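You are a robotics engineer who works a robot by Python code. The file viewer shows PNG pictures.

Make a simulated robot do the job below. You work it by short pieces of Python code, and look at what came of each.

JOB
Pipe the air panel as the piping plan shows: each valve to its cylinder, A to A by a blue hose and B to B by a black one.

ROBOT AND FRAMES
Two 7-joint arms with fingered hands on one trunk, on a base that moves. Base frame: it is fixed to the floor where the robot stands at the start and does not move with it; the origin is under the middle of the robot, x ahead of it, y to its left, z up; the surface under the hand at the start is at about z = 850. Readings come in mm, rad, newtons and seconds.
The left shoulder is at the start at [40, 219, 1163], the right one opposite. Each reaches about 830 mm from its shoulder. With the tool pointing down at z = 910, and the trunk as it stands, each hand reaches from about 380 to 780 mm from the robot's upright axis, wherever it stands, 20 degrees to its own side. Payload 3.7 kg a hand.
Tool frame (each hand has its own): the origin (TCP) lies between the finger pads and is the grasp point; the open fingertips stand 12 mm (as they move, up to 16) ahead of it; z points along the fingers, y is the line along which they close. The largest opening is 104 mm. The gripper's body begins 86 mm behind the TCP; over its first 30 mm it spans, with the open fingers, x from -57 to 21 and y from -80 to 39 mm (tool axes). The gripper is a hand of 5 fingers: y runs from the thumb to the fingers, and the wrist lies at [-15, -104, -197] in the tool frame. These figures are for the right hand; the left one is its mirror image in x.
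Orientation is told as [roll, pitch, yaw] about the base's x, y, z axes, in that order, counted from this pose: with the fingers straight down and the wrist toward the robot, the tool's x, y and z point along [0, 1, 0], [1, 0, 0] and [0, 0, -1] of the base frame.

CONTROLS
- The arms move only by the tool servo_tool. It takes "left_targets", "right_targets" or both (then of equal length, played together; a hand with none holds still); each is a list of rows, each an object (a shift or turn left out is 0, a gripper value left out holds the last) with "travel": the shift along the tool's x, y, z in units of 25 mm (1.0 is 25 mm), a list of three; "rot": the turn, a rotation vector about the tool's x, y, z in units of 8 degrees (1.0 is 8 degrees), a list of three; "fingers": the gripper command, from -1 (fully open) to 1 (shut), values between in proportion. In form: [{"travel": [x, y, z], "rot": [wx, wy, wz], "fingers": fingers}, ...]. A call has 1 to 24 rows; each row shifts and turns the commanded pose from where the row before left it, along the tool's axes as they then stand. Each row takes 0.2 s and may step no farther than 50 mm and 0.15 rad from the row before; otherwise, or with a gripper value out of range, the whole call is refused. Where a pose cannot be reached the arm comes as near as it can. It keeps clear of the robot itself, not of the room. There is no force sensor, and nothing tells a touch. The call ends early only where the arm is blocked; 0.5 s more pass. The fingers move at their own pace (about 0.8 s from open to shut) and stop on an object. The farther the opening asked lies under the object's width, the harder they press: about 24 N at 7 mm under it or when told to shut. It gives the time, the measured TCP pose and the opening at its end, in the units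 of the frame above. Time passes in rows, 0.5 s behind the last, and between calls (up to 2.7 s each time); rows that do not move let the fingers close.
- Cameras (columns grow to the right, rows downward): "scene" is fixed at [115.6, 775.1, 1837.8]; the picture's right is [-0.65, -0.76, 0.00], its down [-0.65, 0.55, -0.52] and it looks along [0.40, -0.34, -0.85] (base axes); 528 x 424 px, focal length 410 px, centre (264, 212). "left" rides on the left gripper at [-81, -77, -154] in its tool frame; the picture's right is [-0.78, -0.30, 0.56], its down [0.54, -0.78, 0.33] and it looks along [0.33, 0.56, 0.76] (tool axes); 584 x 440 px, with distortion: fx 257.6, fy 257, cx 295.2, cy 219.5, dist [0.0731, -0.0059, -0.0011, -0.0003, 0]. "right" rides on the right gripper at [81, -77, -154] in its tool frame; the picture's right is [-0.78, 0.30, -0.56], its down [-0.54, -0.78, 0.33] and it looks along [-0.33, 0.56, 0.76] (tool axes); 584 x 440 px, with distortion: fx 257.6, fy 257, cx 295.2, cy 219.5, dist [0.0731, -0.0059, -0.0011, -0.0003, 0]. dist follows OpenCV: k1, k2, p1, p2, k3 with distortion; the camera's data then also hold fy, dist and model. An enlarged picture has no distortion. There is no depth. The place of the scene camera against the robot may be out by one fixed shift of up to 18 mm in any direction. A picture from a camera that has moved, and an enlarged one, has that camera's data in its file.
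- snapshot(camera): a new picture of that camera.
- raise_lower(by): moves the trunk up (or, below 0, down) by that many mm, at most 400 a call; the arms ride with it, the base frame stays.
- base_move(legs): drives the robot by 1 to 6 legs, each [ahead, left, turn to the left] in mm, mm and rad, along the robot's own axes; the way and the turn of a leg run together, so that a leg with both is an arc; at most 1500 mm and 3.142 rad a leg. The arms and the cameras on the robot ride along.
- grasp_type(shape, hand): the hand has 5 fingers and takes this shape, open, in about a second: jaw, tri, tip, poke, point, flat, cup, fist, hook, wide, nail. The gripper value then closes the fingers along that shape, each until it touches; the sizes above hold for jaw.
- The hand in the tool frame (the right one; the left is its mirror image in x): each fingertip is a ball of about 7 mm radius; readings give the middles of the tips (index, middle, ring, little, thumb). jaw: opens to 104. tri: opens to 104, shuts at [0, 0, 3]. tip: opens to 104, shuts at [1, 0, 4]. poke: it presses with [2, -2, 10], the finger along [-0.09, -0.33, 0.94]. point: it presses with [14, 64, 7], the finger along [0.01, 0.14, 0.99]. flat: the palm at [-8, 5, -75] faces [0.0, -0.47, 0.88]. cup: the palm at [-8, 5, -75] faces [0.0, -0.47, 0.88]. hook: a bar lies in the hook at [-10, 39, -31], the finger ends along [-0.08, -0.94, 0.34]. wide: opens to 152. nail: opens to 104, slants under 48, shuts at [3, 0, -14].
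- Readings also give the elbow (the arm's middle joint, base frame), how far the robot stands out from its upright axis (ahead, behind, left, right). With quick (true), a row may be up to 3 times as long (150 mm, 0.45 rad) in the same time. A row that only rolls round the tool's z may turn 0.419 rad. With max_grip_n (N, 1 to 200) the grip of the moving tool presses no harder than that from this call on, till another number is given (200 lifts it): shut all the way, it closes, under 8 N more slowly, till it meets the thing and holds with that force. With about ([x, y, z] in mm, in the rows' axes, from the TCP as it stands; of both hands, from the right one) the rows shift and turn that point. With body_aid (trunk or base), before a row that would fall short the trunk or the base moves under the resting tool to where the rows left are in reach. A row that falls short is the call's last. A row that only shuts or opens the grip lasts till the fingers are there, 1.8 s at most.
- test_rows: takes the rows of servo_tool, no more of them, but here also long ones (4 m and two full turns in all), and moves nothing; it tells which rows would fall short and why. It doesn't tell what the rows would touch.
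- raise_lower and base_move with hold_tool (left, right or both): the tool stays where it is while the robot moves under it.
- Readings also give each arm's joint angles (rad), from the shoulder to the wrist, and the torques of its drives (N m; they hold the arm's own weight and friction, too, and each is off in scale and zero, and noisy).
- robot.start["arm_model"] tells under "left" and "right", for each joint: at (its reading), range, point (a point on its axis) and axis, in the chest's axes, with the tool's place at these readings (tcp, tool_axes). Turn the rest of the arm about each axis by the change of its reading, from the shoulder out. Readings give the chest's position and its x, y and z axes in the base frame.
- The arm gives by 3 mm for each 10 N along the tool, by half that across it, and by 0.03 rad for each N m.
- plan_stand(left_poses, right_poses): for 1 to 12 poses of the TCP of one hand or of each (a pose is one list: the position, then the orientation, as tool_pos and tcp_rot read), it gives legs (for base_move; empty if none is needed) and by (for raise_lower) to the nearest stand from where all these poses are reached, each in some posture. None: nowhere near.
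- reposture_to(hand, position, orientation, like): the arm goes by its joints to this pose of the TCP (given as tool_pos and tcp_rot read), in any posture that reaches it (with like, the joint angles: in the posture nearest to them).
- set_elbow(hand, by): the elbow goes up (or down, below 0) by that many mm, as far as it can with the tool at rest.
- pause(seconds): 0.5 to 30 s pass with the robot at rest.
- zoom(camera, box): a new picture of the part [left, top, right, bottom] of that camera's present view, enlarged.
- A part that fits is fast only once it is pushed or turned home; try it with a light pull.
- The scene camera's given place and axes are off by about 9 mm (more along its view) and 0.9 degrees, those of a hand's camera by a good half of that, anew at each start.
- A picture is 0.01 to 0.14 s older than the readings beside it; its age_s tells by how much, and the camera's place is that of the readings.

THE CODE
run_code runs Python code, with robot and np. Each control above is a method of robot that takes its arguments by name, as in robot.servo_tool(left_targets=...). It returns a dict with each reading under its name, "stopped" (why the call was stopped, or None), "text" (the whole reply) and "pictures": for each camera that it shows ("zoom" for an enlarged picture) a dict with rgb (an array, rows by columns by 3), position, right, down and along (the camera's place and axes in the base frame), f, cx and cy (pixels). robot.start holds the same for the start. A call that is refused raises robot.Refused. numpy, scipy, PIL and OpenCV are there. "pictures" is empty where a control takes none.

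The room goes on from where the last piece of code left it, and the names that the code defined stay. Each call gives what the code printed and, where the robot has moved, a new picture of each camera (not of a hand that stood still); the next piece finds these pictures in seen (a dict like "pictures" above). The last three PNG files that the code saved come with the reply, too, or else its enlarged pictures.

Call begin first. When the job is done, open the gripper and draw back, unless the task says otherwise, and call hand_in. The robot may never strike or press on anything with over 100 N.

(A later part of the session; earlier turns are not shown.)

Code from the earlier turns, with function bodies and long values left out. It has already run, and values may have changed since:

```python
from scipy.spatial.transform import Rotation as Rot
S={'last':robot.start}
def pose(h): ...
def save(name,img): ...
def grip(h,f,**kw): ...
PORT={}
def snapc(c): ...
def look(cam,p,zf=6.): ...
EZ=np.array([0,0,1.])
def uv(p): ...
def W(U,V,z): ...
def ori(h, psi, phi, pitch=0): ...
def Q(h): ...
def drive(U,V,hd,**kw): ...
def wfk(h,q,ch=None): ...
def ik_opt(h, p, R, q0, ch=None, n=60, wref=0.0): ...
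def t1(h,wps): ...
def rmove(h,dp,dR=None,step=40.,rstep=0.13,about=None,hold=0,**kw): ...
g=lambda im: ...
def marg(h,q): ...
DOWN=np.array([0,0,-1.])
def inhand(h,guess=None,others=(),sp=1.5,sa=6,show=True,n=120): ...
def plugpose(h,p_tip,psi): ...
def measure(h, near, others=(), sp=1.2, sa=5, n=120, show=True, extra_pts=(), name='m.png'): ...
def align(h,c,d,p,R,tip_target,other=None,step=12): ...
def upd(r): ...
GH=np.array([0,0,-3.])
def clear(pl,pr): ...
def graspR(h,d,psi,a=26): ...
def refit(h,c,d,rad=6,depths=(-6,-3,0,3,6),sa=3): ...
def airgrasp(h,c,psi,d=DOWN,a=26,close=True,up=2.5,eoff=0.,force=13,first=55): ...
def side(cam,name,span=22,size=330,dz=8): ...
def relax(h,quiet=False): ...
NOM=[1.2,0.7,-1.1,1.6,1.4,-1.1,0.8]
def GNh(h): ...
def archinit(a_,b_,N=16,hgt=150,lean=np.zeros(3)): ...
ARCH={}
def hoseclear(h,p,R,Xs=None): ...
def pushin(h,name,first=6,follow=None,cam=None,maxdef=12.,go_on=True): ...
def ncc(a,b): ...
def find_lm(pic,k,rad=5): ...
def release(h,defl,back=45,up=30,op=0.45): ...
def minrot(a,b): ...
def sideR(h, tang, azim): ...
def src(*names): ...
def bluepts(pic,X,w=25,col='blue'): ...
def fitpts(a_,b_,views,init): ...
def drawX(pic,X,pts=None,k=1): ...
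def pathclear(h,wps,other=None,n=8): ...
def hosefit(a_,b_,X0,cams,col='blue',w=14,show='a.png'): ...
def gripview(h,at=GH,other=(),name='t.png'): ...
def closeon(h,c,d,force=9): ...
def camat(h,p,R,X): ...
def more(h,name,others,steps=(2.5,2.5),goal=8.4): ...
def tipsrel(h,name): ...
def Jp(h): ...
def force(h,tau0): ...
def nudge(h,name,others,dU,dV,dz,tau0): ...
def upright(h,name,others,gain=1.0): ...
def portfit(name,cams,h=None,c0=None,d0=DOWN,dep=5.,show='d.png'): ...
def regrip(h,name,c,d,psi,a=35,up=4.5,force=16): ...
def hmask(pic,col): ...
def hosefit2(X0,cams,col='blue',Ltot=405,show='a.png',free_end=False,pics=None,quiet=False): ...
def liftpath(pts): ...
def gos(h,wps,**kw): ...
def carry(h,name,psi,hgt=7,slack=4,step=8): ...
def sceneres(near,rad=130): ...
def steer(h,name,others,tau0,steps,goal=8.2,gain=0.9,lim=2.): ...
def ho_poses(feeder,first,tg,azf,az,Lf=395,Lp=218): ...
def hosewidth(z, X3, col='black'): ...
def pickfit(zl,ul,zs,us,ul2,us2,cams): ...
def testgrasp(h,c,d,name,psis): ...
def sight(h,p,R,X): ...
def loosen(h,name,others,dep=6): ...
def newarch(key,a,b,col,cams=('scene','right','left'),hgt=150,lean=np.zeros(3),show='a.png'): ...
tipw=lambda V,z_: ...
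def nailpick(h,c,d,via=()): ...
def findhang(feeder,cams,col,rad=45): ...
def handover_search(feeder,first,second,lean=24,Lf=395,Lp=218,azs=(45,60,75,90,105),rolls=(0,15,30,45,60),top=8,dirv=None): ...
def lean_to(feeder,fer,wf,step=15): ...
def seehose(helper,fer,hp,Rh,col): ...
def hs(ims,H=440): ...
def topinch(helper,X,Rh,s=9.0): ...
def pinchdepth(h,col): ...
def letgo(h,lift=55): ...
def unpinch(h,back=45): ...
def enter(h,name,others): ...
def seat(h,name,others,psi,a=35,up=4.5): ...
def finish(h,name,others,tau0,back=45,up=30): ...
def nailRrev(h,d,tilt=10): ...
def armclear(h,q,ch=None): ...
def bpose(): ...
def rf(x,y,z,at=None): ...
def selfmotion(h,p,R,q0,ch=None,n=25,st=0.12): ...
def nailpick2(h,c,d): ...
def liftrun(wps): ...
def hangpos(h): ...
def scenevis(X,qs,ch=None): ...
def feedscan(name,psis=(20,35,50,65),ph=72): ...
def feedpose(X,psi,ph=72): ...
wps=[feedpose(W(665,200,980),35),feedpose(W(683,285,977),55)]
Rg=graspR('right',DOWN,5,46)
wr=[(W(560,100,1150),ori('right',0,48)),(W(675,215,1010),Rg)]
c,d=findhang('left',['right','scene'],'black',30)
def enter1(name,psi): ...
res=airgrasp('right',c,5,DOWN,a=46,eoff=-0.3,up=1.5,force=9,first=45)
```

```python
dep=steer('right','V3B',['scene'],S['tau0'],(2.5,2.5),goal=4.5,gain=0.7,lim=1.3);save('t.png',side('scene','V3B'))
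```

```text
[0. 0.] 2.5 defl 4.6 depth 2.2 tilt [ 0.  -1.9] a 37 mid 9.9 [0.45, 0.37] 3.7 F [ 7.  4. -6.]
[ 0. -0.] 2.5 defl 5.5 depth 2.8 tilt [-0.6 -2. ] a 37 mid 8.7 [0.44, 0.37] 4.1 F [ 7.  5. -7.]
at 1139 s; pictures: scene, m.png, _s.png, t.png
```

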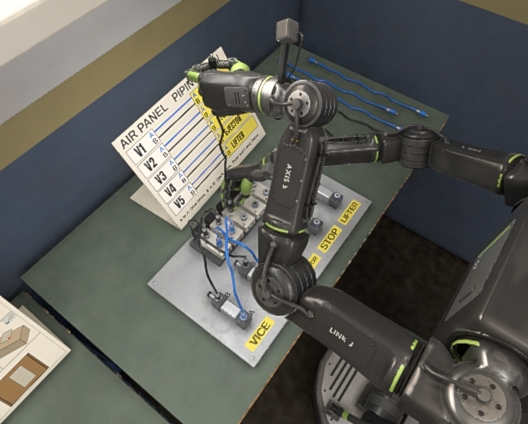

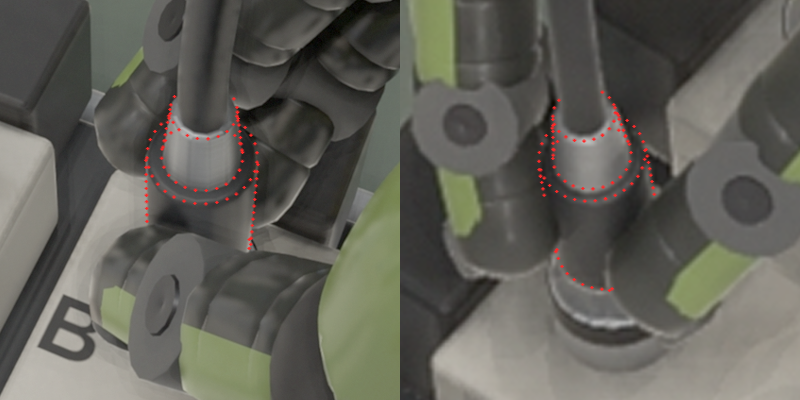

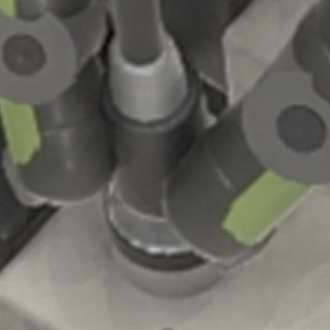

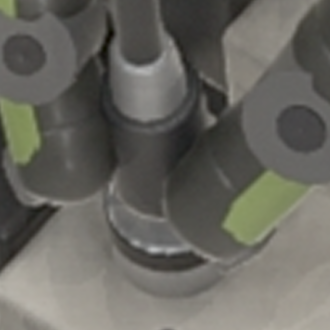

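```python
nudge('right','V3B',['scene'],-0.5,-0.5,2.5,S['tau0'])
c,d=loosen('right','V3B',['scene'],3.5)
```

```text
(-0.5, -0.5, 2.5) defl 7.0 depth 3.2 tilt [ 0.  -1.2] a 36 c [ 1.4 -0.4 -0.6] [0.46, 0.38] 4.1 F [ 4.  3. -8.]
V3B depth 3.5 tilt [1.5 0.6] [0.43, 0.37]
at 1142 s; pictures: scene, right, m.png, d.png
```

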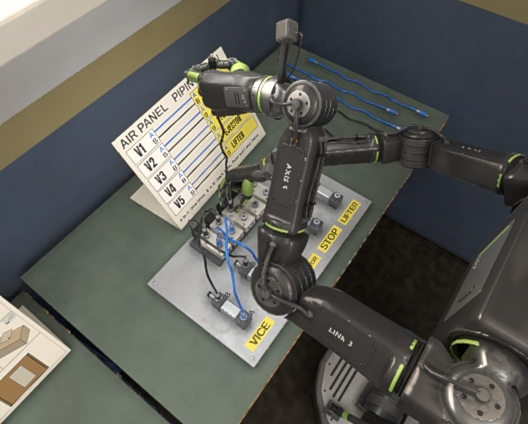

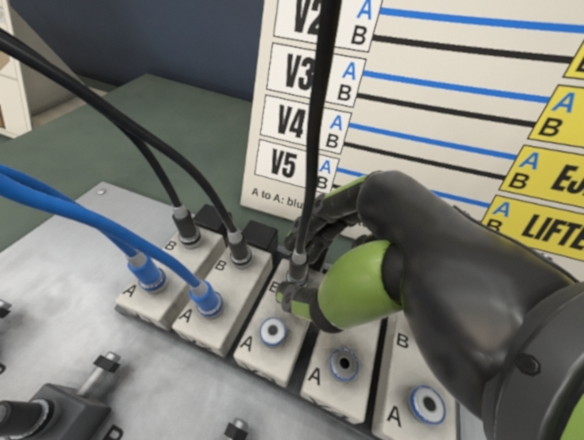

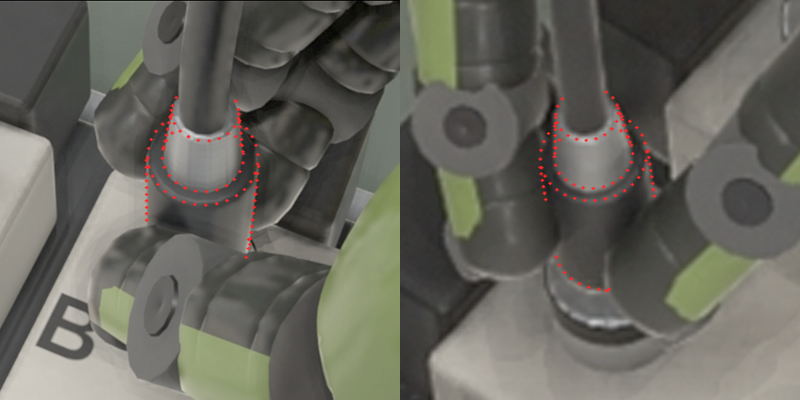

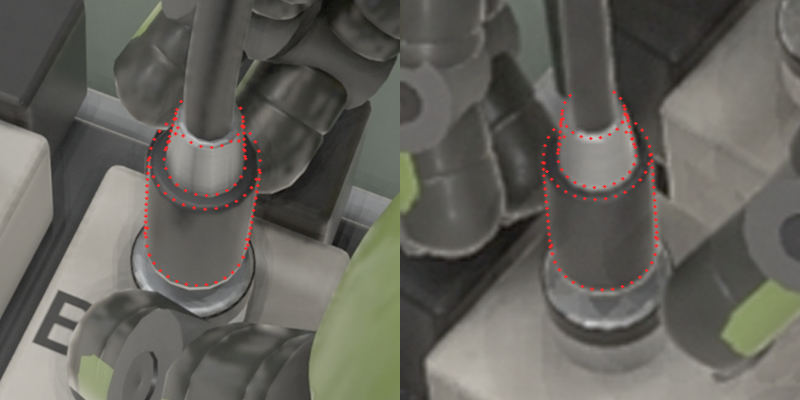

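```python
regrip('right','V3B',c,d,5,a=36,up=4.3,force=16)
dep=steer('right','V3B',['scene'],S['tau0'],(3.5,3.5,3,2.5,2.5,2,2),gain=0.6,lim=1.3,goal=7.6)
```

```text
off [-0.3  0.4 -1. ]
off [ 0.1 -0.3  0.2]
index [ 5.8  7.7 26. ] r 9.6
middle [11.3 -5.4 16. ] r 12.5
ring [  0.3 -61.8  61.9] r 61.8
little [  0.9 -73.9  58.5] r 73.9
thumb [-10.8  -2.1  20.7] r 11.0
[-0.   0.9] 3.5 defl 3.7 depth 3.3 tilt [-1.5  3.9] a 32 mid 14.3 [0.43, 0.35] 5.1 F [ 3.  3. -6.]
[-0.3  0.8] 3.5 defl 7.0 depth 3.4 tilt [-4.6  3.9] a 32 mid 14.2 [0.47, 0.32] 5.1 F [  3.   4. -11.]
[-1.   0.8] 3 defl 8.1 depth 5.0 tilt [-4.6  2.8] a 33 mid 13.3 [0.45, 0.31] 5.3 F [ -6.   0. -10.]
[-1.   0.6] 2.5 defl 9.7 depth 4.1 tilt [-3.   3.3] a 33 mid 12.6 [0.46, 0.34] 5.8 F [ -2.   4. -13.]
[-0.6  0.7] 2.5 defl 11.5 depth 4.9 tilt [-3.2  2.5] a 34 mid 11.8 [0.45, 0.33] 5.9 F [ -3.   3. -15.]
[-0.7  0.5] 2 defl 9.7 depth 9.3 tilt [-2.1  2.1] a 34 mid 8.5 [0.41, 0.34] 5.9 F [ -1.   5. -15.]
at 1151 s; pictures: scene, right, m.png
```

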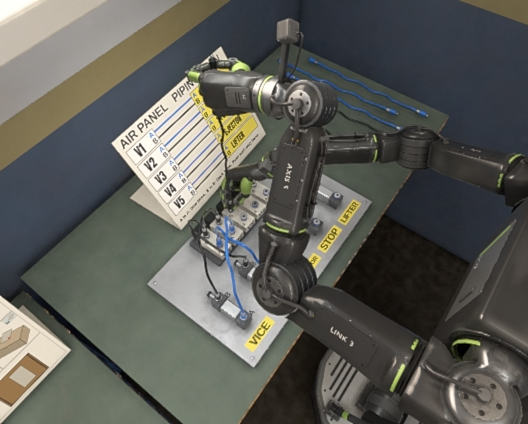

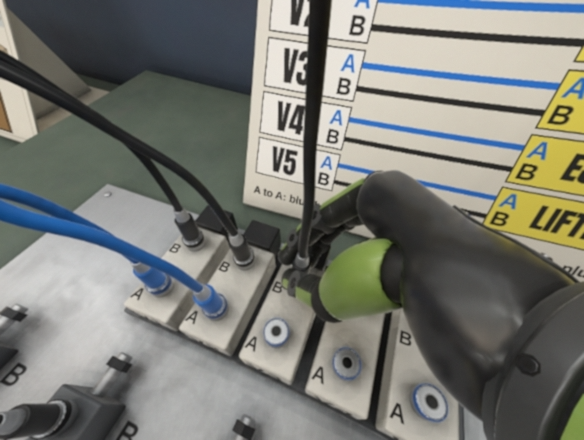

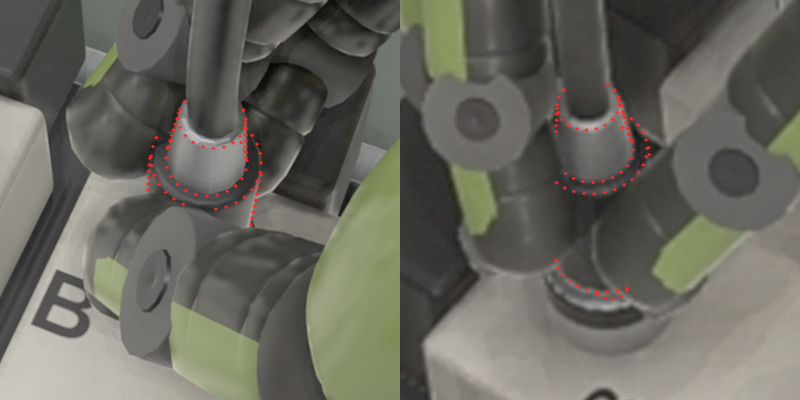

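```python
finish('right','V3B',['scene'],S['tau0'])
def ho_poses(feeder,first,tg,azf,az,Lf=393,Lp=218,tilt=12):
    helper='right';fer=PORT[first]+[0,0,32.5]
    Rf=sideR('left',tg,azf);Rf=Rot.from_rotvec(Rf[:,1]*np.radians(tilt)*np.sign((np.cross(Rf[:,1],Rf[:,2]))@(-tg))).as_matrix()@Rf
    pf=fer+tg*Lf-Rf@(GNh('left')+[21,0,0]);return fer,(pf,Rf),fer+tg*Lp,sideR(helper,tg,az)
p,R=pose('left');print(uv(R[:,0]),uv(R[:,2]),np.linalg.norm(p+R@(GNh('left')+[21,0,0])-PORT['V3B']-[0,0,32.5]))
tg=handover_search('left','V3B','stopB',lean=24,Lf=393,Lp=218,azs=(75,90,105,120),rolls=(-90,-70,-50,-35,-20),top=10)
fer,wf,hp,Rh=ho_poses('left','V3B',tg,-50,105);print(uv(wf[1][:,0]),uv(wf[1][:,2]))
```

```text
(0, 0, 2.5) defl 11.9 depth 9.7 tilt [-1.1  1.4] a 35 c [-4.   1.9  3.3] [0.39, 0.35] 5.9 F [  0.   5. -17.]
(0, 0, 2) defl 14.4 depth 9.6 tilt [-0.9  1.1] a 35 c [-3.6  1.5  2.4] [0.39, 0.35] 5.9 F [  2.   5. -19.]
(0, 0, np.float64(-19.899999999999977)) defl -4.9 depth 8.4 tilt [0.2 5.4] a 31 c [-5.2  3.3  1.8] [0.4, 0.34] 4.7 F [-9. -2.  8.]
V3B depth 8.6 tilt [1.6 3.1] [0.44, 0.43]
[-0.26  0.17 -0.95] [ 0.78 -0.54 -0.31] 404.92043134754465
azf -90 az 75 hands 132 hoses 152 margins 0.65 0.91 [ 558.  186. 1312.] [ 617.  255. 1144.]
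azf -90 az 90 hands 132 hoses 152 margins 0.65 0.6 [ 558.  186. 1312.] [ 616.  255. 1143.]
azf -90 az 105 hands 132 hoses 152 margins 0.65 0.59 [ 558.  186. 1312.] [ 615.  255. 1143.]
azf -90 az 120 hands 132 hoses 152 margins 0.65 0.56 [ 558.  186. 1312.] [ 615.  255. 1143.]
azf -70 az 75 hands 132 hoses 152 margins 0.52 0.91 [ 563.  187. 1314.] [ 617.  255. 1144.]
azf -70 az 90 hands 132 hoses 152 margins 0.52 0.6 [ 563.  187. 1314.] [ 616.  255. 1143.]
azf -70 az 105 hands 132 hoses 152 margins 0.52 0.59 [ 563.  187. 1314.] [ 615.  255. 1143.]
azf -70 az 120 hands 132 hoses 152 margins 0.52 0.56 [ 563.  187. 1314.] [ 615.  255. 1143.]
azf -50 az 75 hands 132 hoses 152 margins 0.5 0.91 [ 568.  190. 1316.] [ 617.  255. 1144.]
azf -50 az 90 hands 132 hoses 152 margins 0.5 0.6 [ 568.  190. 1316.] [ 616.  255. 1143.]
[ 0.18  0.41 -0.9 ] [ 0.69 -0.7  -0.18]
at 1160 s; pictures: scene, right, m.png, d.png
```

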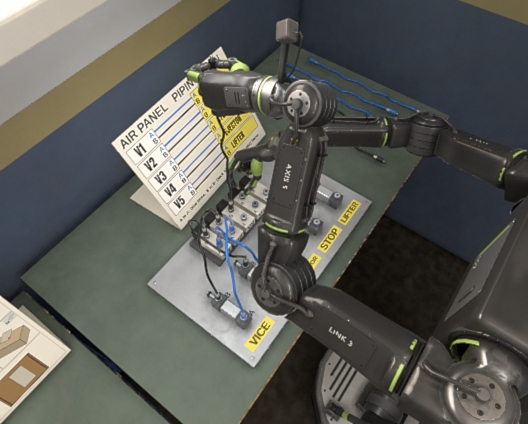

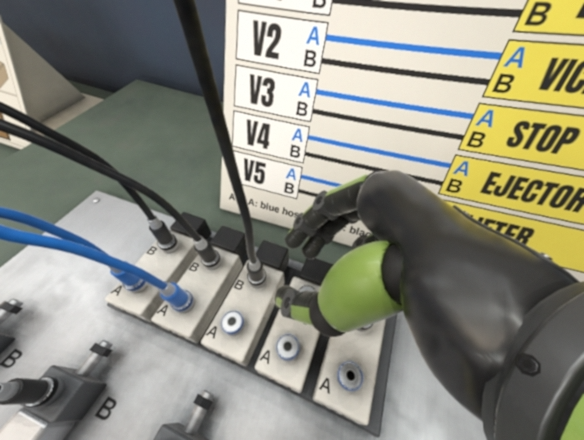

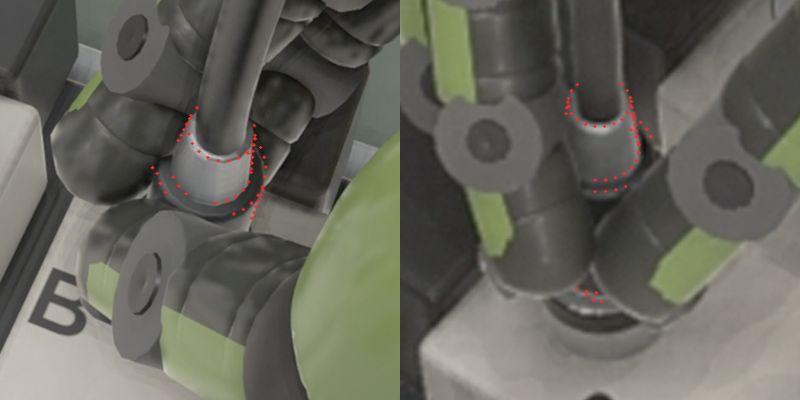

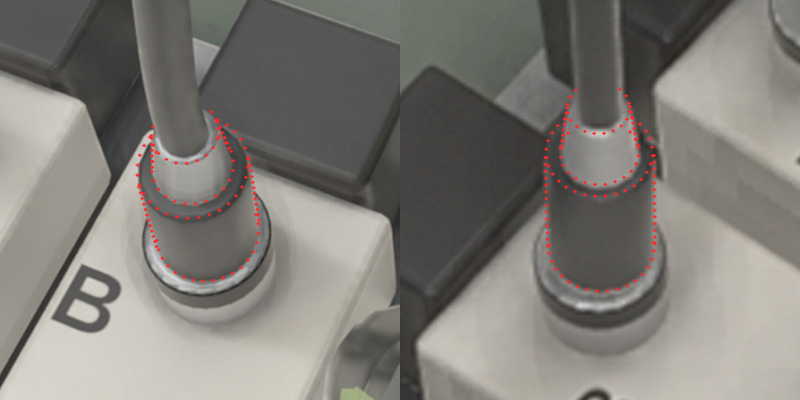

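```python
def seehose(helper,fer,hp,Rh,col):
    feeder='left';pre=hp-Rh@GH-Rh[:,2]*55
    print('clear',pathclear(helper,[(pre+Rh@[0,40,0],Rh)]))
    gos(helper,[(pre+Rh@[0,40,0],Rh)],step=25,rstep=0.1,quiet=True);grip(helper,0.25);upd(robot.pause(seconds=0.5));v2=look(helper,hp,1.5)
    gos(helper,[(pre+Rh@[0,-8,10],Rh)],step=20,quiet=True);v1=look(helper,hp,1.5)
    p,R=pose(feeder);top=p+R@(GNh(feeder)+[21,0,2])
    return hosefit2(np.linspace(fer,top,17),None,col,Ltot=412,pics=[v1,v2,look('scene',hp,2.5)],show='b.png')
fer,wf,hp,Rh=ho_poses('left','V3B',tg,-50,100,Lf=398)
gos('right',[(W(660,190,1030),ori('right',5,55))],step=25)
lean_to('left',fer,wf);print(Q('left'),armclear('left',Q('left')),scenevis(hp,{'left':Q('left')}))
X=seehose('right',fer,hp,Rh,'black');print(Q('right'))
```

```text
right at [ 598.6  336.6 1030.2] err [-0.44  0.9  -0.2 ] [0.09 0.27 0.1 ] w 27.8
left at [ 508.3  315.9 1319.9] err [-1.09 -1.64  0.98] [-0.05 -0.05  0.23] w 7.6
[ 1.25  0.09 -0.99  1.98 -0.19 -1.5   2.08] ([72, 84], [386, 510, 1134]) 58
clear [(108, 168)]
[[686, 307, 944], [672, 303, 964], [662, 297, 986], [656, 289, 1008], [662, 291, 1034], [663, 293, 1062], [656, 292, 1089], [649, 283, 1112], [642, 272, 1135], [631, 261, 1155], [615, 252, 1172], [607, 242, 1194], [602, 232, 1217], [592, 224, 1239], [582, 217, 1261], [574, 211, 1285], [562, 207, 1306]]
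[ 0.7   0.31 -0.33  1.16  2.35 -0.99 -0.21]
at 1170 s; pictures: scene, right, left, b.png
```

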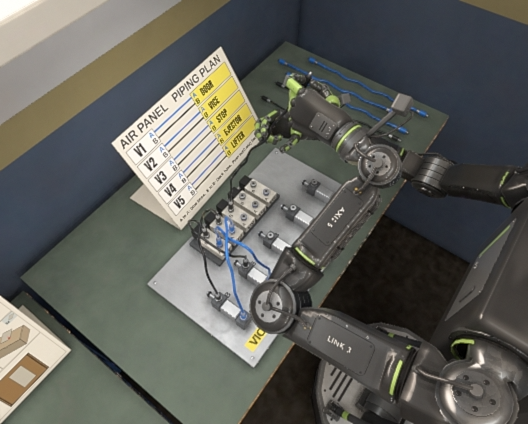

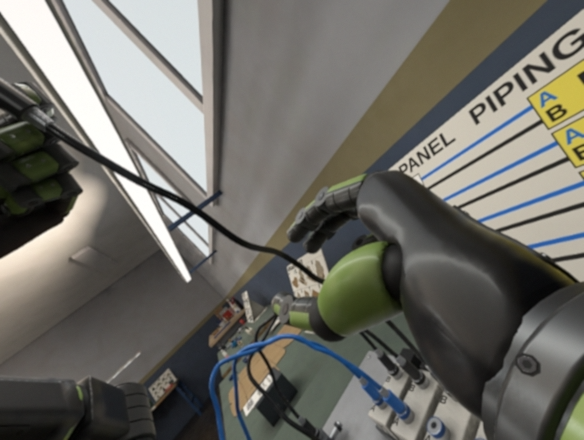

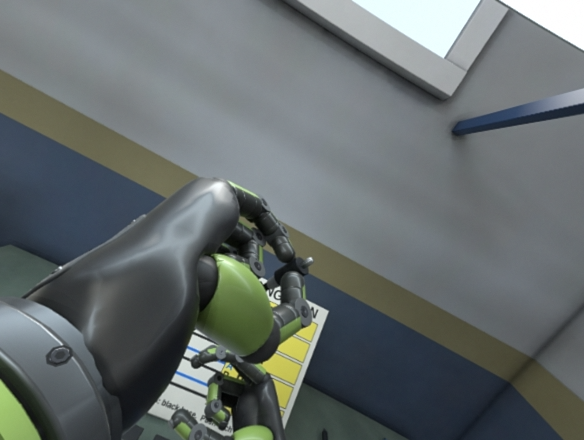

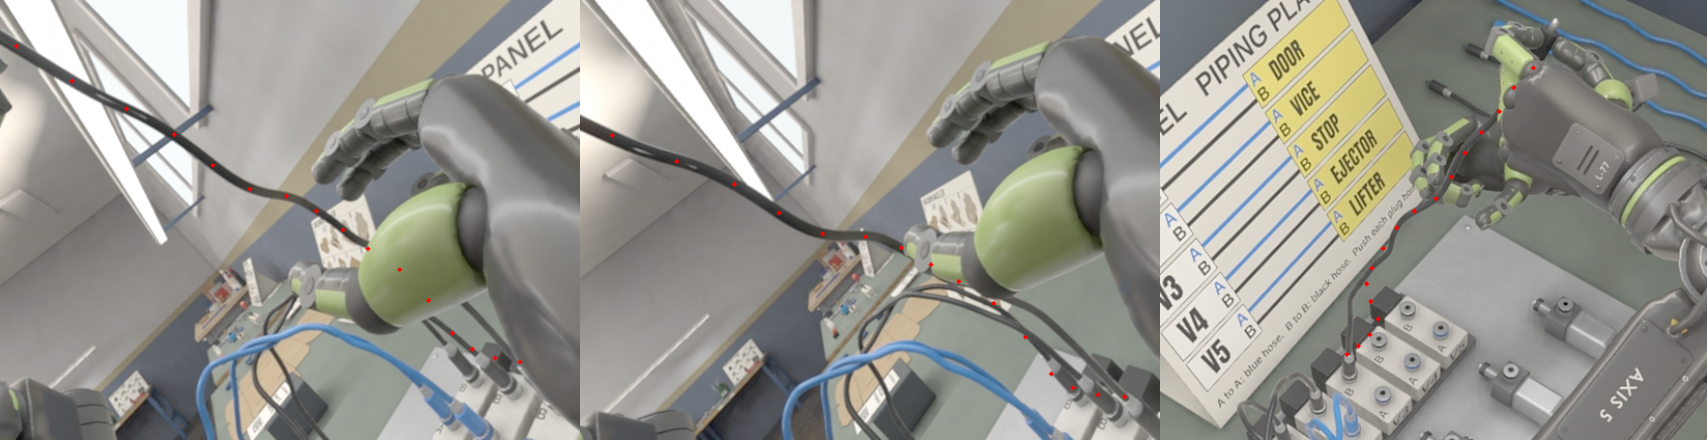

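```python
upd(robot.set_elbow(hand='left',by=70.));relax('right')
Rh2=topinch('right',X,Rh,8.4);pinchdepth('right','black')
```

```text
right relax [ 0.7   0.31 -0.33  1.16  2.35 -0.99 -0.21] -> [ 0.7   0.31 -0.33  1.16  2.35 -0.99 -0.21] aim [ 0.68  0.2  -0.15  1.15  2.14 -1.08 -0.13] dz -10
[ 637.52  267.66 1142.69] [(145, 141)]
right at [ 557.1  410.1 1144.2] err [-0.2   0.28 -0.75] [0.45 0.23 0.01] w 36.9
[(np.float64(5.86), array([-8. , -3.4, -1.2])), (np.float64(5.78), array([-0. , -3.5, -1.2])), (np.float64(5.76), array([ 7.2, -4.2, -1.2]))]
at 1173 s; pictures: scene, right, t.png
```

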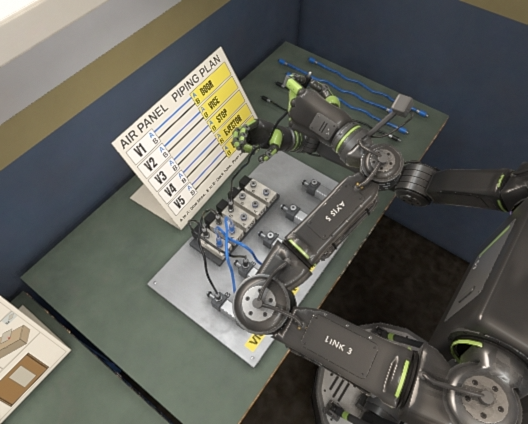

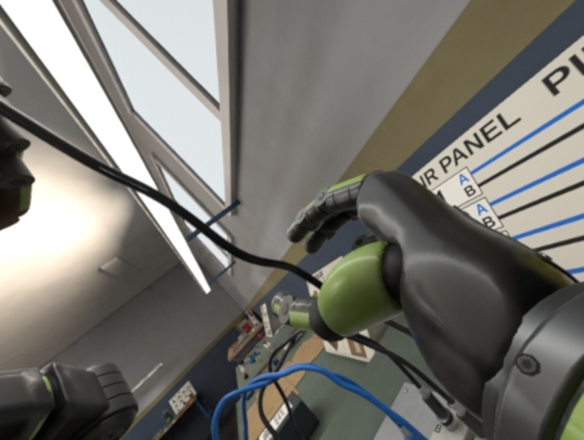

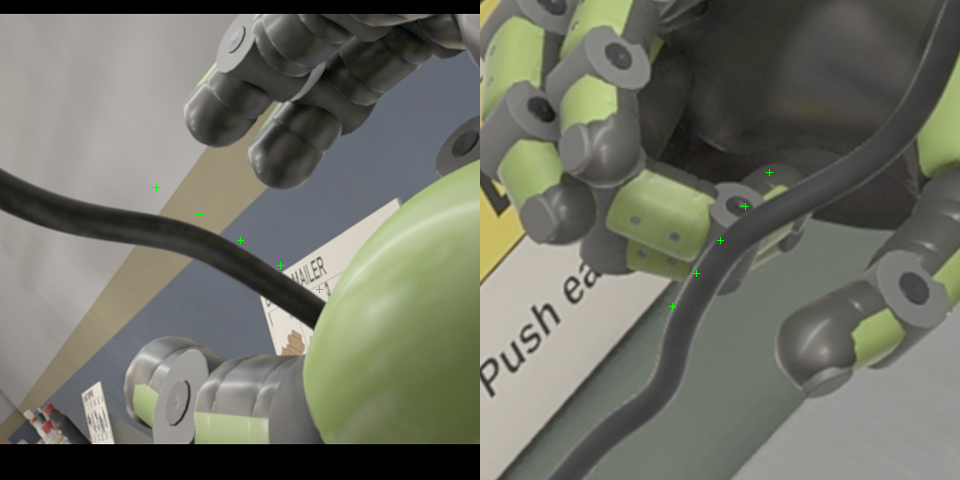

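```python
rmove('right',Rh2@[0,-1,4.5],step=4);pinchdepth('right','black')
def pinchclose(h='right'):
    r=grip(h,1.0,max_grip_n=7.5);upd(robot.pause(seconds=1.0));print(S['last'][h+'_grip_width'],S['last'][h+'_fingertips']);gripview(h,other=['scene'])
pinchclose()
```

```text
[(np.float64(5.69), array([-8. , -0.6, -2.7])), (np.float64(5.85), array([-0. , -0.8, -2.6])), (np.float64(5.89), array([ 7.7, -1.7, -2.3]))]
0.3 [[9.7, 3.8, 3.9], [-8.6, 2.8, 5.4], [-24.7, -5.9, -63.9], [-35.5, -7.1, -68.6], [0.3, -6.9, 5.2]]
at 1176 s; pictures: scene, right, t.png
```

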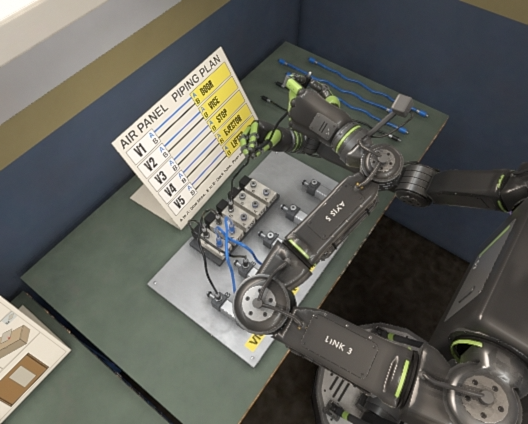

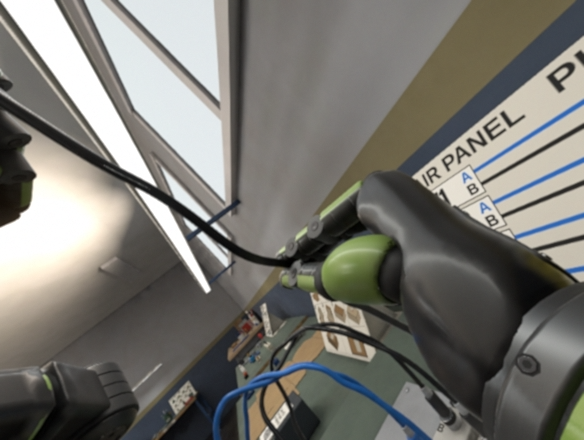

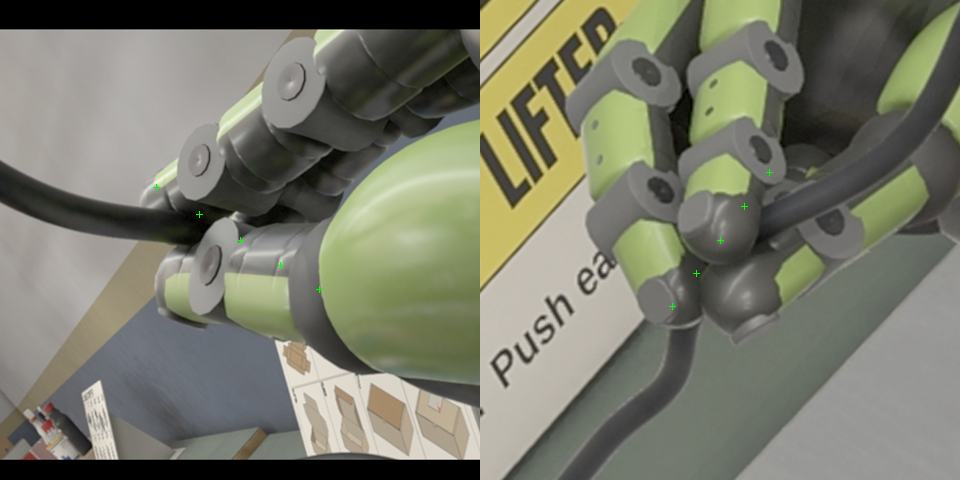

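```python
def letgo(h='left',lift=75):
    p,R=pose(h);up=(p-R[:,0]*lift-R[:,2]*12,R)
    tx=t1(h,[up])
    if 'every row' not in tx:raise RuntimeError(tx)
    grip(h,0.45,max_grip_n=6);upd(robot.pause(seconds=0.6));a1=g(snapc(h)['rgb'])
    gos(h,[up],step=12);upd(robot.pause(seconds=1.5));return a1
a1=letgo()
save('a.png',hs([a1,g(look('scene',W(560,230,1080),2.5)['rgb']),g(snapc('right')['rgb'])]))
```

```text
left at [ 491.2  289.5 1393.2] err [-0.13  0.82 -2.36] [ 0.12 -0.03  0.02] w 28.7
at 1182 s; pictures: scene, left, a.png
```

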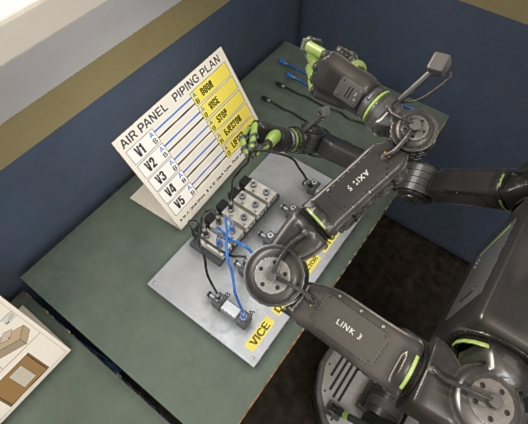

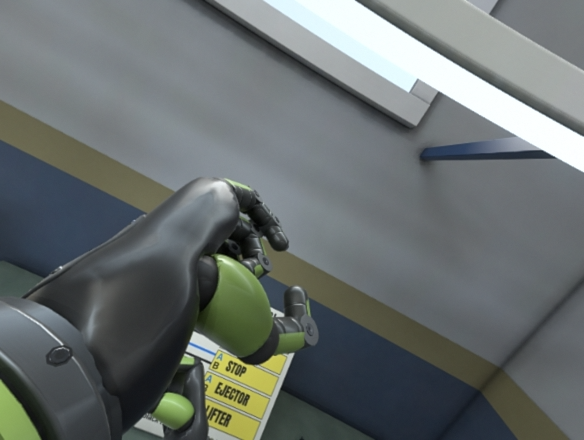

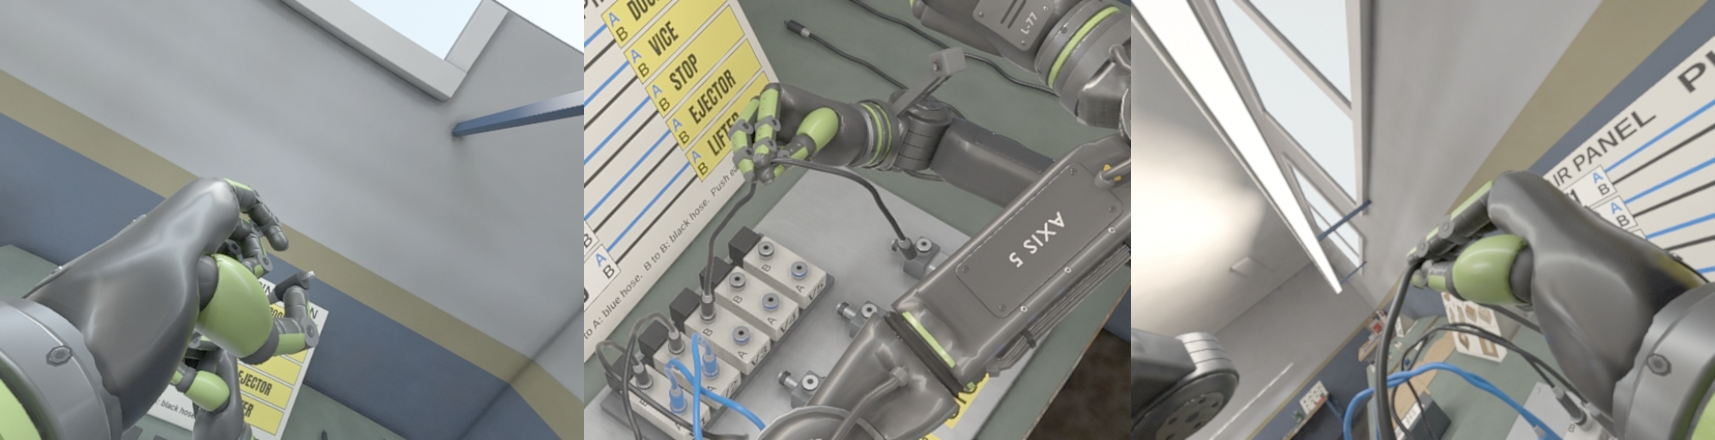

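```python
pR,RR=pose('right');X0=np.array([pR+(W(505,195,1020)-pR)*t+EZ*60*np.sin(np.pi*t) for t in np.linspace(0,1,9)]);ARCH['stub']=X0
upd(robot.grasp_type(shape='tri',hand='left'));grip('left',0.25)
gos('left',[(W(500,330,1350),ori('left',35,60))],step=30)
drive(5,225,0,hold_tool='both')
Rg=graspR('left',DOWN,30,46);wps=[(W(470,300,1220),Rg),(W(470,290,1070),Rg)]
print(t1('left',wps),pathclear('left',wps),Q('left'),Q('right'))
gos('left',wps[:1],step=30);print(armclear('left',Q('left')))
gos('left',wps[1:],step=30);print(Q('left'),armclear('left',Q('left')))
cn=W(510,195,1020);zl=look('left',cn,2.);zs=look('scene',cn,4);save('a.png',hs([g(zl['rgb']),g(zs['rgb'])]))
```

```text
left at [ 411.   437.5 1349.8] err [-0.89 -0.8   0.2 ] [0.22 0.25 0.3 ] w 40.2
base [  7.83 220.16] 0.0 None
every row is in reach [(149, 124), (118, 66)] [ 1.55  0.68 -0.7   2.12  0.95 -1.69  2.08] [ 0.92 -0.02 -0.33  0.71  2.34 -1.02 -0.46]
left at [ 387.9  398.  1218.6] err [-0.03  2.57  1.4 ] [-0.02  0.45  0.  ] w 40.2
([208, 215], [305, 625, 1190])
left at [ 390.5  390.4 1072.7] err [-0.32  0.45 -2.7 ] [-0.32 -0.23 -0.11] w 40.2
[ 1.04  0.74 -1.1   2.38  0.44 -1.52  2.17] ([213, 172], [264, 642, 1109])
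at 1194 s; pictures: scene, right, left, a.png
```

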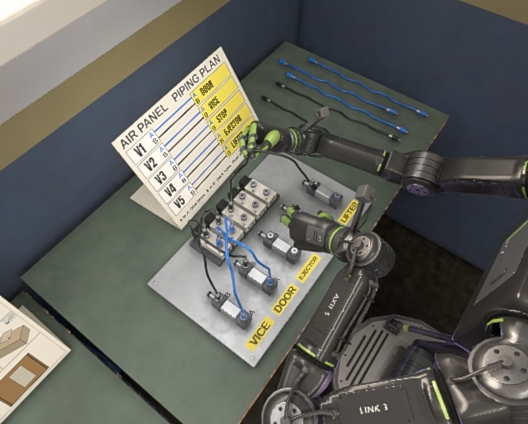

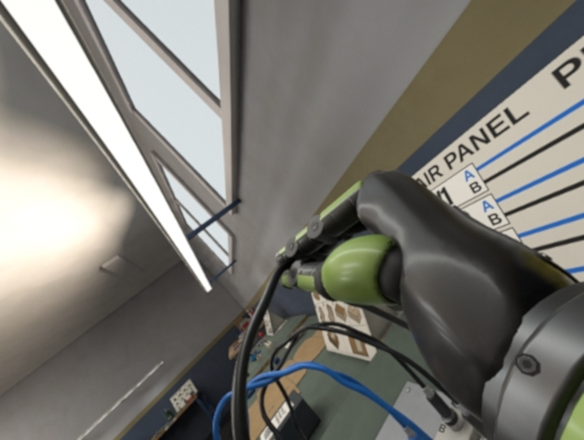

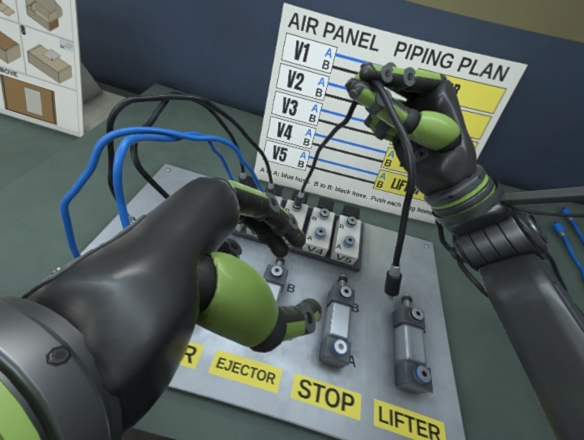

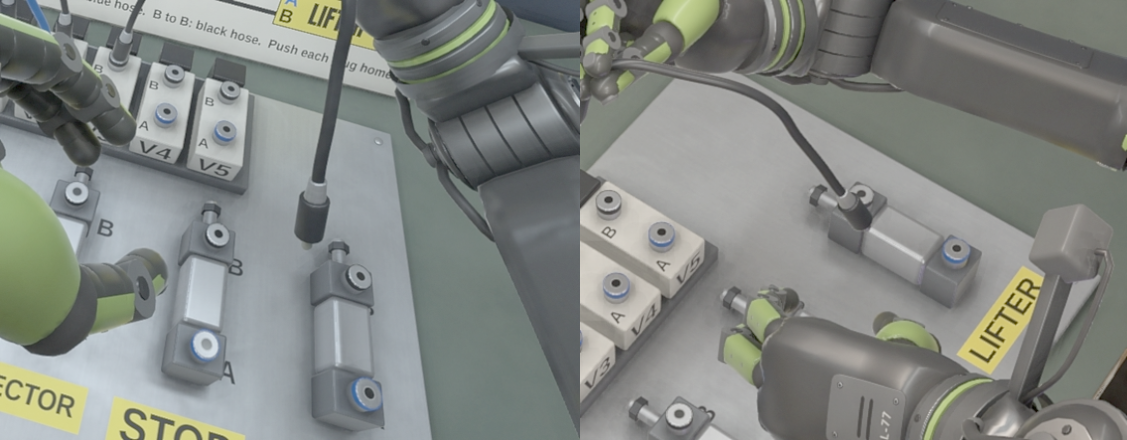

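```python
c,d=pickfit(zl,(312,221),zs,(858,213),(316,186),(843,191),['left','scene'])
z,c,d,s=refit('left',c,d,6,(-24,-16,-8,0,8,16),sa=6);print(uv(c),uv(d),s)
pR,RR=pose('right');print(uv(pR),uv(RR[:,0]),uv(RR[:,2]));del ARCH['stub']
testgrasp('left',c,d,'stopB',(0,15,30,45))
```

```text
[ 511.19  190.96 1023.51] [0.3 0.3] [-0.48 -0.23 -0.84]
[ 512.96  191.88 1025.18] [-0.36 -0.29 -0.89] [0.49, 0.4]
[ 513.85  191.37 1024.31] [-0.42 -0.26 -0.87] [0.52]
[ 634.29  275.36 1145.2 ] [-0.34 -0.33  0.88] [-0.27  0.93  0.25]
0 every row is in reach [(79, 3), (43, 3), (43, 31)] [np.float64(0.79), np.float64(0.86)]
15 every row is in reach [(89, 60), (51, 61), (51, 80)] [np.float64(0.66), np.float64(0.78)]
30 every row is in reach [(97, 67), (58, 79), (58, 105)] [np.float64(0.6), np.float64(0.65)]
45 every row is in reach [(102, 67), (65, 100), (65, 118)] [np.float64(0.46), np.float64(0.41)]
at 1194 s; pictures: scene, f.png
```

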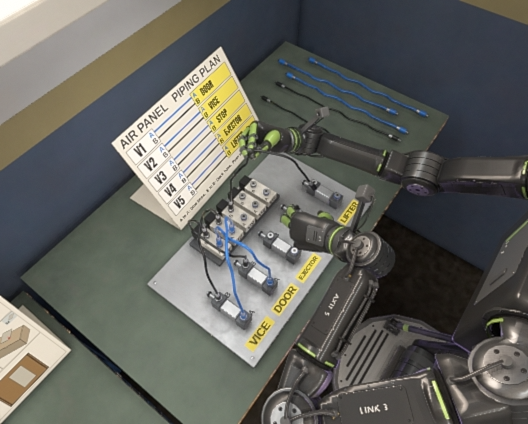

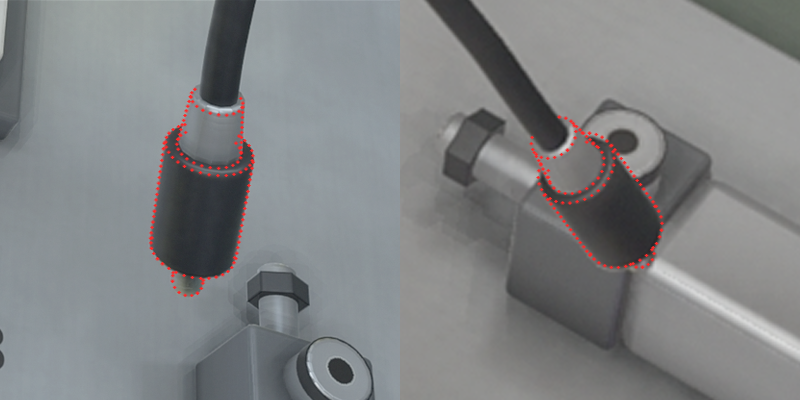

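```python
res=airgrasp('left',c,30,d,a=44,eoff=0.3,up=2.0,force=9,first=50);print(armclear('left',Q('left')),Q('left'))
```

```text
left at [ 419.6  342.7 1024.5] err [0.64 1.36 1.09] [ 0.21 -0.14  0.01] w 40.2
[ 511.46  190.14 1023.08] [-0.42 -0.26 -0.87] [0.47]
[ 512.09  190.81 1022.98] [-0.39 -0.27 -0.88] [0.51]
off e,y,d [-0.1 -1.2 -1.5] [0.55]
[[-8.8, 4.6, 4.5], [9.6, 9.2, 4.0], [24.1, -5.0, -64.8], [36.8, -6.2, -70.1], [-0.1, -13.5, 3.2]]
left in hand [ 2.74 -1.18  4.18] [0.59 0.04 0.81] a=36.1 [0.44] w 4.9
([141, 93], [308, 566, 1091]) [ 1.05  0.46 -1.05  1.9   0.83 -1.38  2.18]
at 1202 s; pictures: scene, left, o.png, ih_left.png
```

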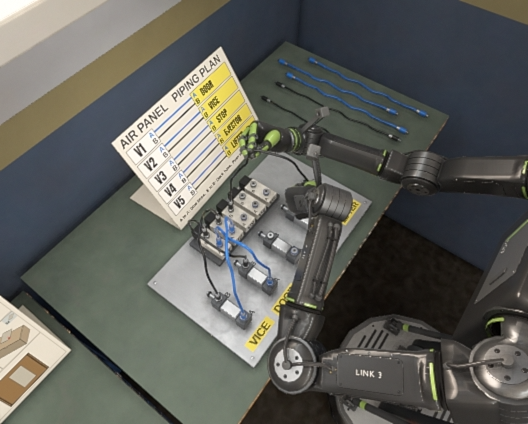

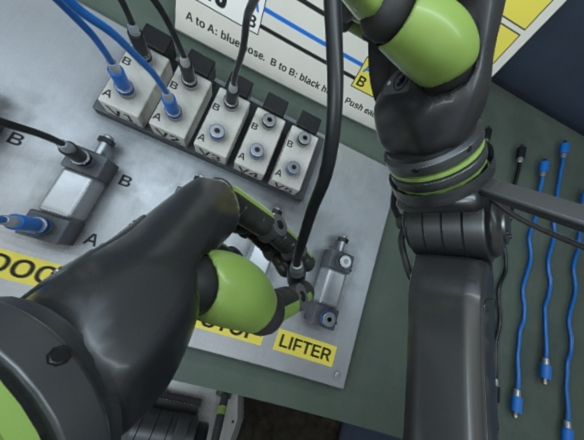

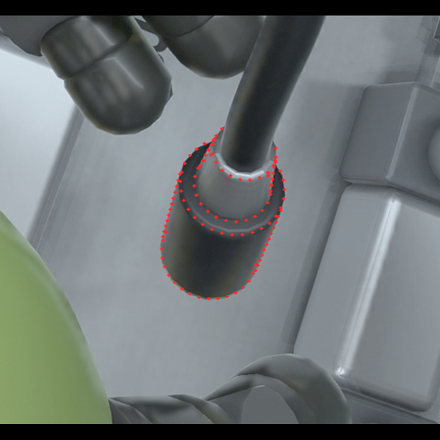

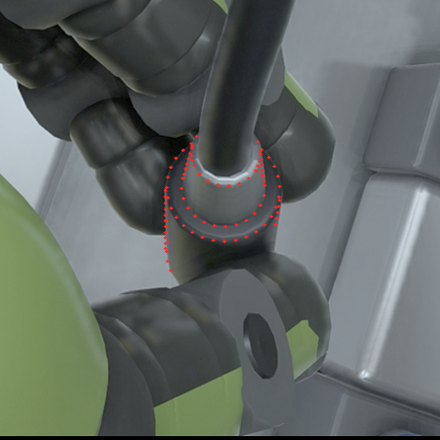

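```python
unpinch('right',50)
pR,RR=pose('right');near=PORT['stopB']
def viewpose(name,opts):
    near=PORT[name];best=None
    for dU,dV,z_,ps,ph in opts:
        w=(near*[1,1,0]+W(dU,dV,z_),ori('right',ps,ph));u,o,D=camat('right',*w,near);sc_=(min(sight('right',*w,near),25),int(hoseclear('right',*w).min()),clear(pose('left'),w)[0]);q,ok=ik_opt('right',*w,np.array(NOM))
        print((dU,dV,z_,ps,ph),u,D,sc_,ok,round(marg('right',q),2))
VO=[(60,-105,1000,30,72),(40,-105,1000,20,72),(20,-110,1000,12,68),(80,-105,1000,25,70),(0,-120,1000,12,68)]
wr=[(W(640,130,1130),ori('right',10,75))];print(pathclear('right',wr));gos('right',wr,step=20)
pg,Rg=plugpose('left',near+[0,0,8],30);print(pathclear('left',[(pg,Rg)]))
gos('left',[(pg+[0,0,20],Rg),(pg,Rg)],step=12,rstep=0.06)
z,c,d=inhand('left',sp=1.5,sa=6);print(armclear('left',Q('left')))
A,B=PORT['V3B']+[0,0,33],PORT['stopB']+[0,0,41];ARCH['3B']=np.vstack([A,archinit(A,B,hgt=160),B])
viewpose('stopB',VO)
```

```text
right at [ 579.   372.6 1140.7] err [ 0.12 -0.12 -0.65] [ 0.02 -0.05  0.11] w 32.2
[(92, 178)]
right at [ 591.7  272.7 1130.2] err [ 0.88  1.8  -0.2 ] [-0.41 -0.05 -0.  ] w 32.1
[(119, 103)]
left at [493.9 326.7 936.9] err [-0.62 -0.68 -0.27] [ 0.07 -0.22  0.23] w 5.7
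left in hand [ 3.27 -0.59  4.7 ] [ 0.55 -0.07  0.83] a=33.4 [0.45] w 5.7
([130, 76], [308, 541, 1073])
(60, -105, 1000, 30, 72) [264. 311.] 337 (25, 103, 105) True 0.19
(40, -105, 1000, 20, 72) [268. 313.] 331 (25, 95, 97) True 0.84
(20, -110, 1000, 12, 68) [262. 306.] 331 (25, 95, 97) True 0.99
(80, -105, 1000, 25, 70) [246. 332.] 337 (25, 113, 114) True 0.29
(0, -120, 1000, 12, 68) [265. 289.] 340 (25, 104, 99) True 0.99
at 1211 s; pictures: scene, right, left, ih_left.png
```

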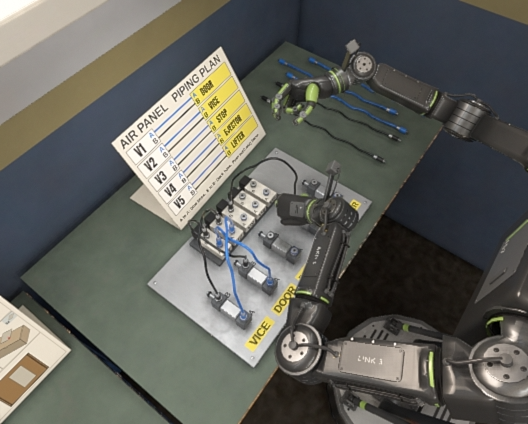

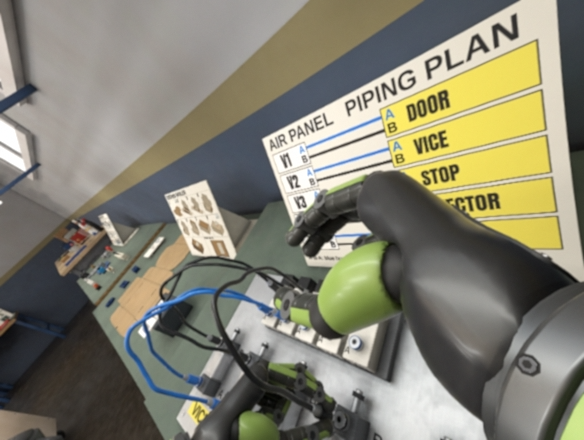

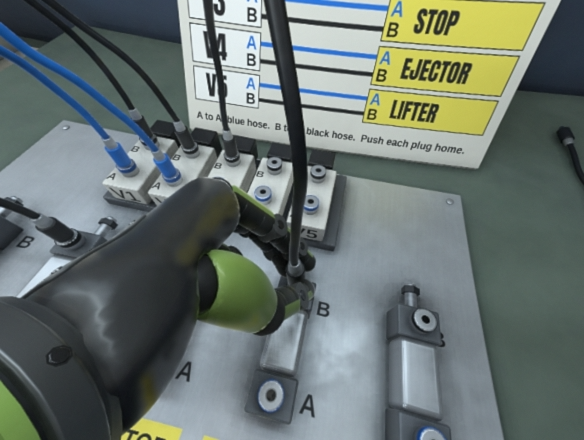

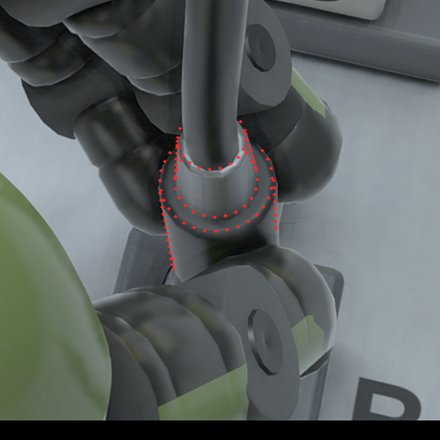

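```python
def toview(name,dU,dV,z_,ps,ph,via=()):
    w=(PORT[name]*[1,1,0]+W(dU,dV,z_),ori('right',ps,ph));print(pathclear('right',list(via)+[w]));gos('right',list(via)+[w],step=25);print('right elbow',uv(np.array(S['last']['right_elbow'])).round())
toview('stopB',25,-115,1000,14,68)
t=enter('left','stopB',['right'])
```

```text
[(102, 96)]
right at [543.1 220.3 999.7] err [ 0.27 -1.51  0.3 ] [ 0.32  0.1  -0.19] w 32.1
right elbow [ 238. -183. 1047.]
 reg left [0.52 2.08 0.55] ['pstopB', 'stopA', 'pstopA', 'V4A', 'liftB', 'pejA'] res 1.0
 reg right [ 1.62 -0.4  -0.56] ['pstopB', 'stopA', 'pstopA', 'V4A', 'pejA', 'ejA'] res 0.8
left in hand [ 0.58 -1.95  0.13] [ 0.55 -0.01  0.84] [0.41, 0.3] w 5.7 | tip-port [-1.19 -0.98 12.43] tilt [-1.2 -4.1]
 reg left [0.34 1.01 0.44] ['pstopB', 'stopA', 'V5A', 'pstopA', 'V4A', 'liftB'] res 1.1
 reg right [ 1.61 -0.46 -0.55] ['pstopB', 'stopA', 'pstopA', 'V4A', 'pejA', 'ejA'] res 0.9
left in hand [ 0.67 -2.78 -0.15] [0.53 0.05 0.85] [0.39, 0.35] w 4.2 | tip-port [1.01 0.67 3.88] tilt [3.7 0.9]
 reg left [0.79 2.59 0.38] ['pstopB', 'stopA', 'pstopA', 'V4A', 'liftB', 'pejA'] res 0.3
 reg right [ 1.63 -0.44 -0.61] ['pstopB', 'stopA', 'pstopA', 'V4A', 'pejA', 'ejA'] res 1.0
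left in hand [ 0.66 -3.34 -0.08] [0.52 0.03 0.86] [0.41, 0.31] w 4.1 | tip-port [-0.45 -0.71  3.01] tilt [-0.6 -1.6]
 centred [0.11 0.4  1.74] 1
cmd -4.3 [-0.45  0.18 -2.73] [13.3, 1.2, 4.33, 2.15] 4.2
first step: not clearly in
at 1217 s; pictures: scene, right, left, m.png, _s.png, t.png
```

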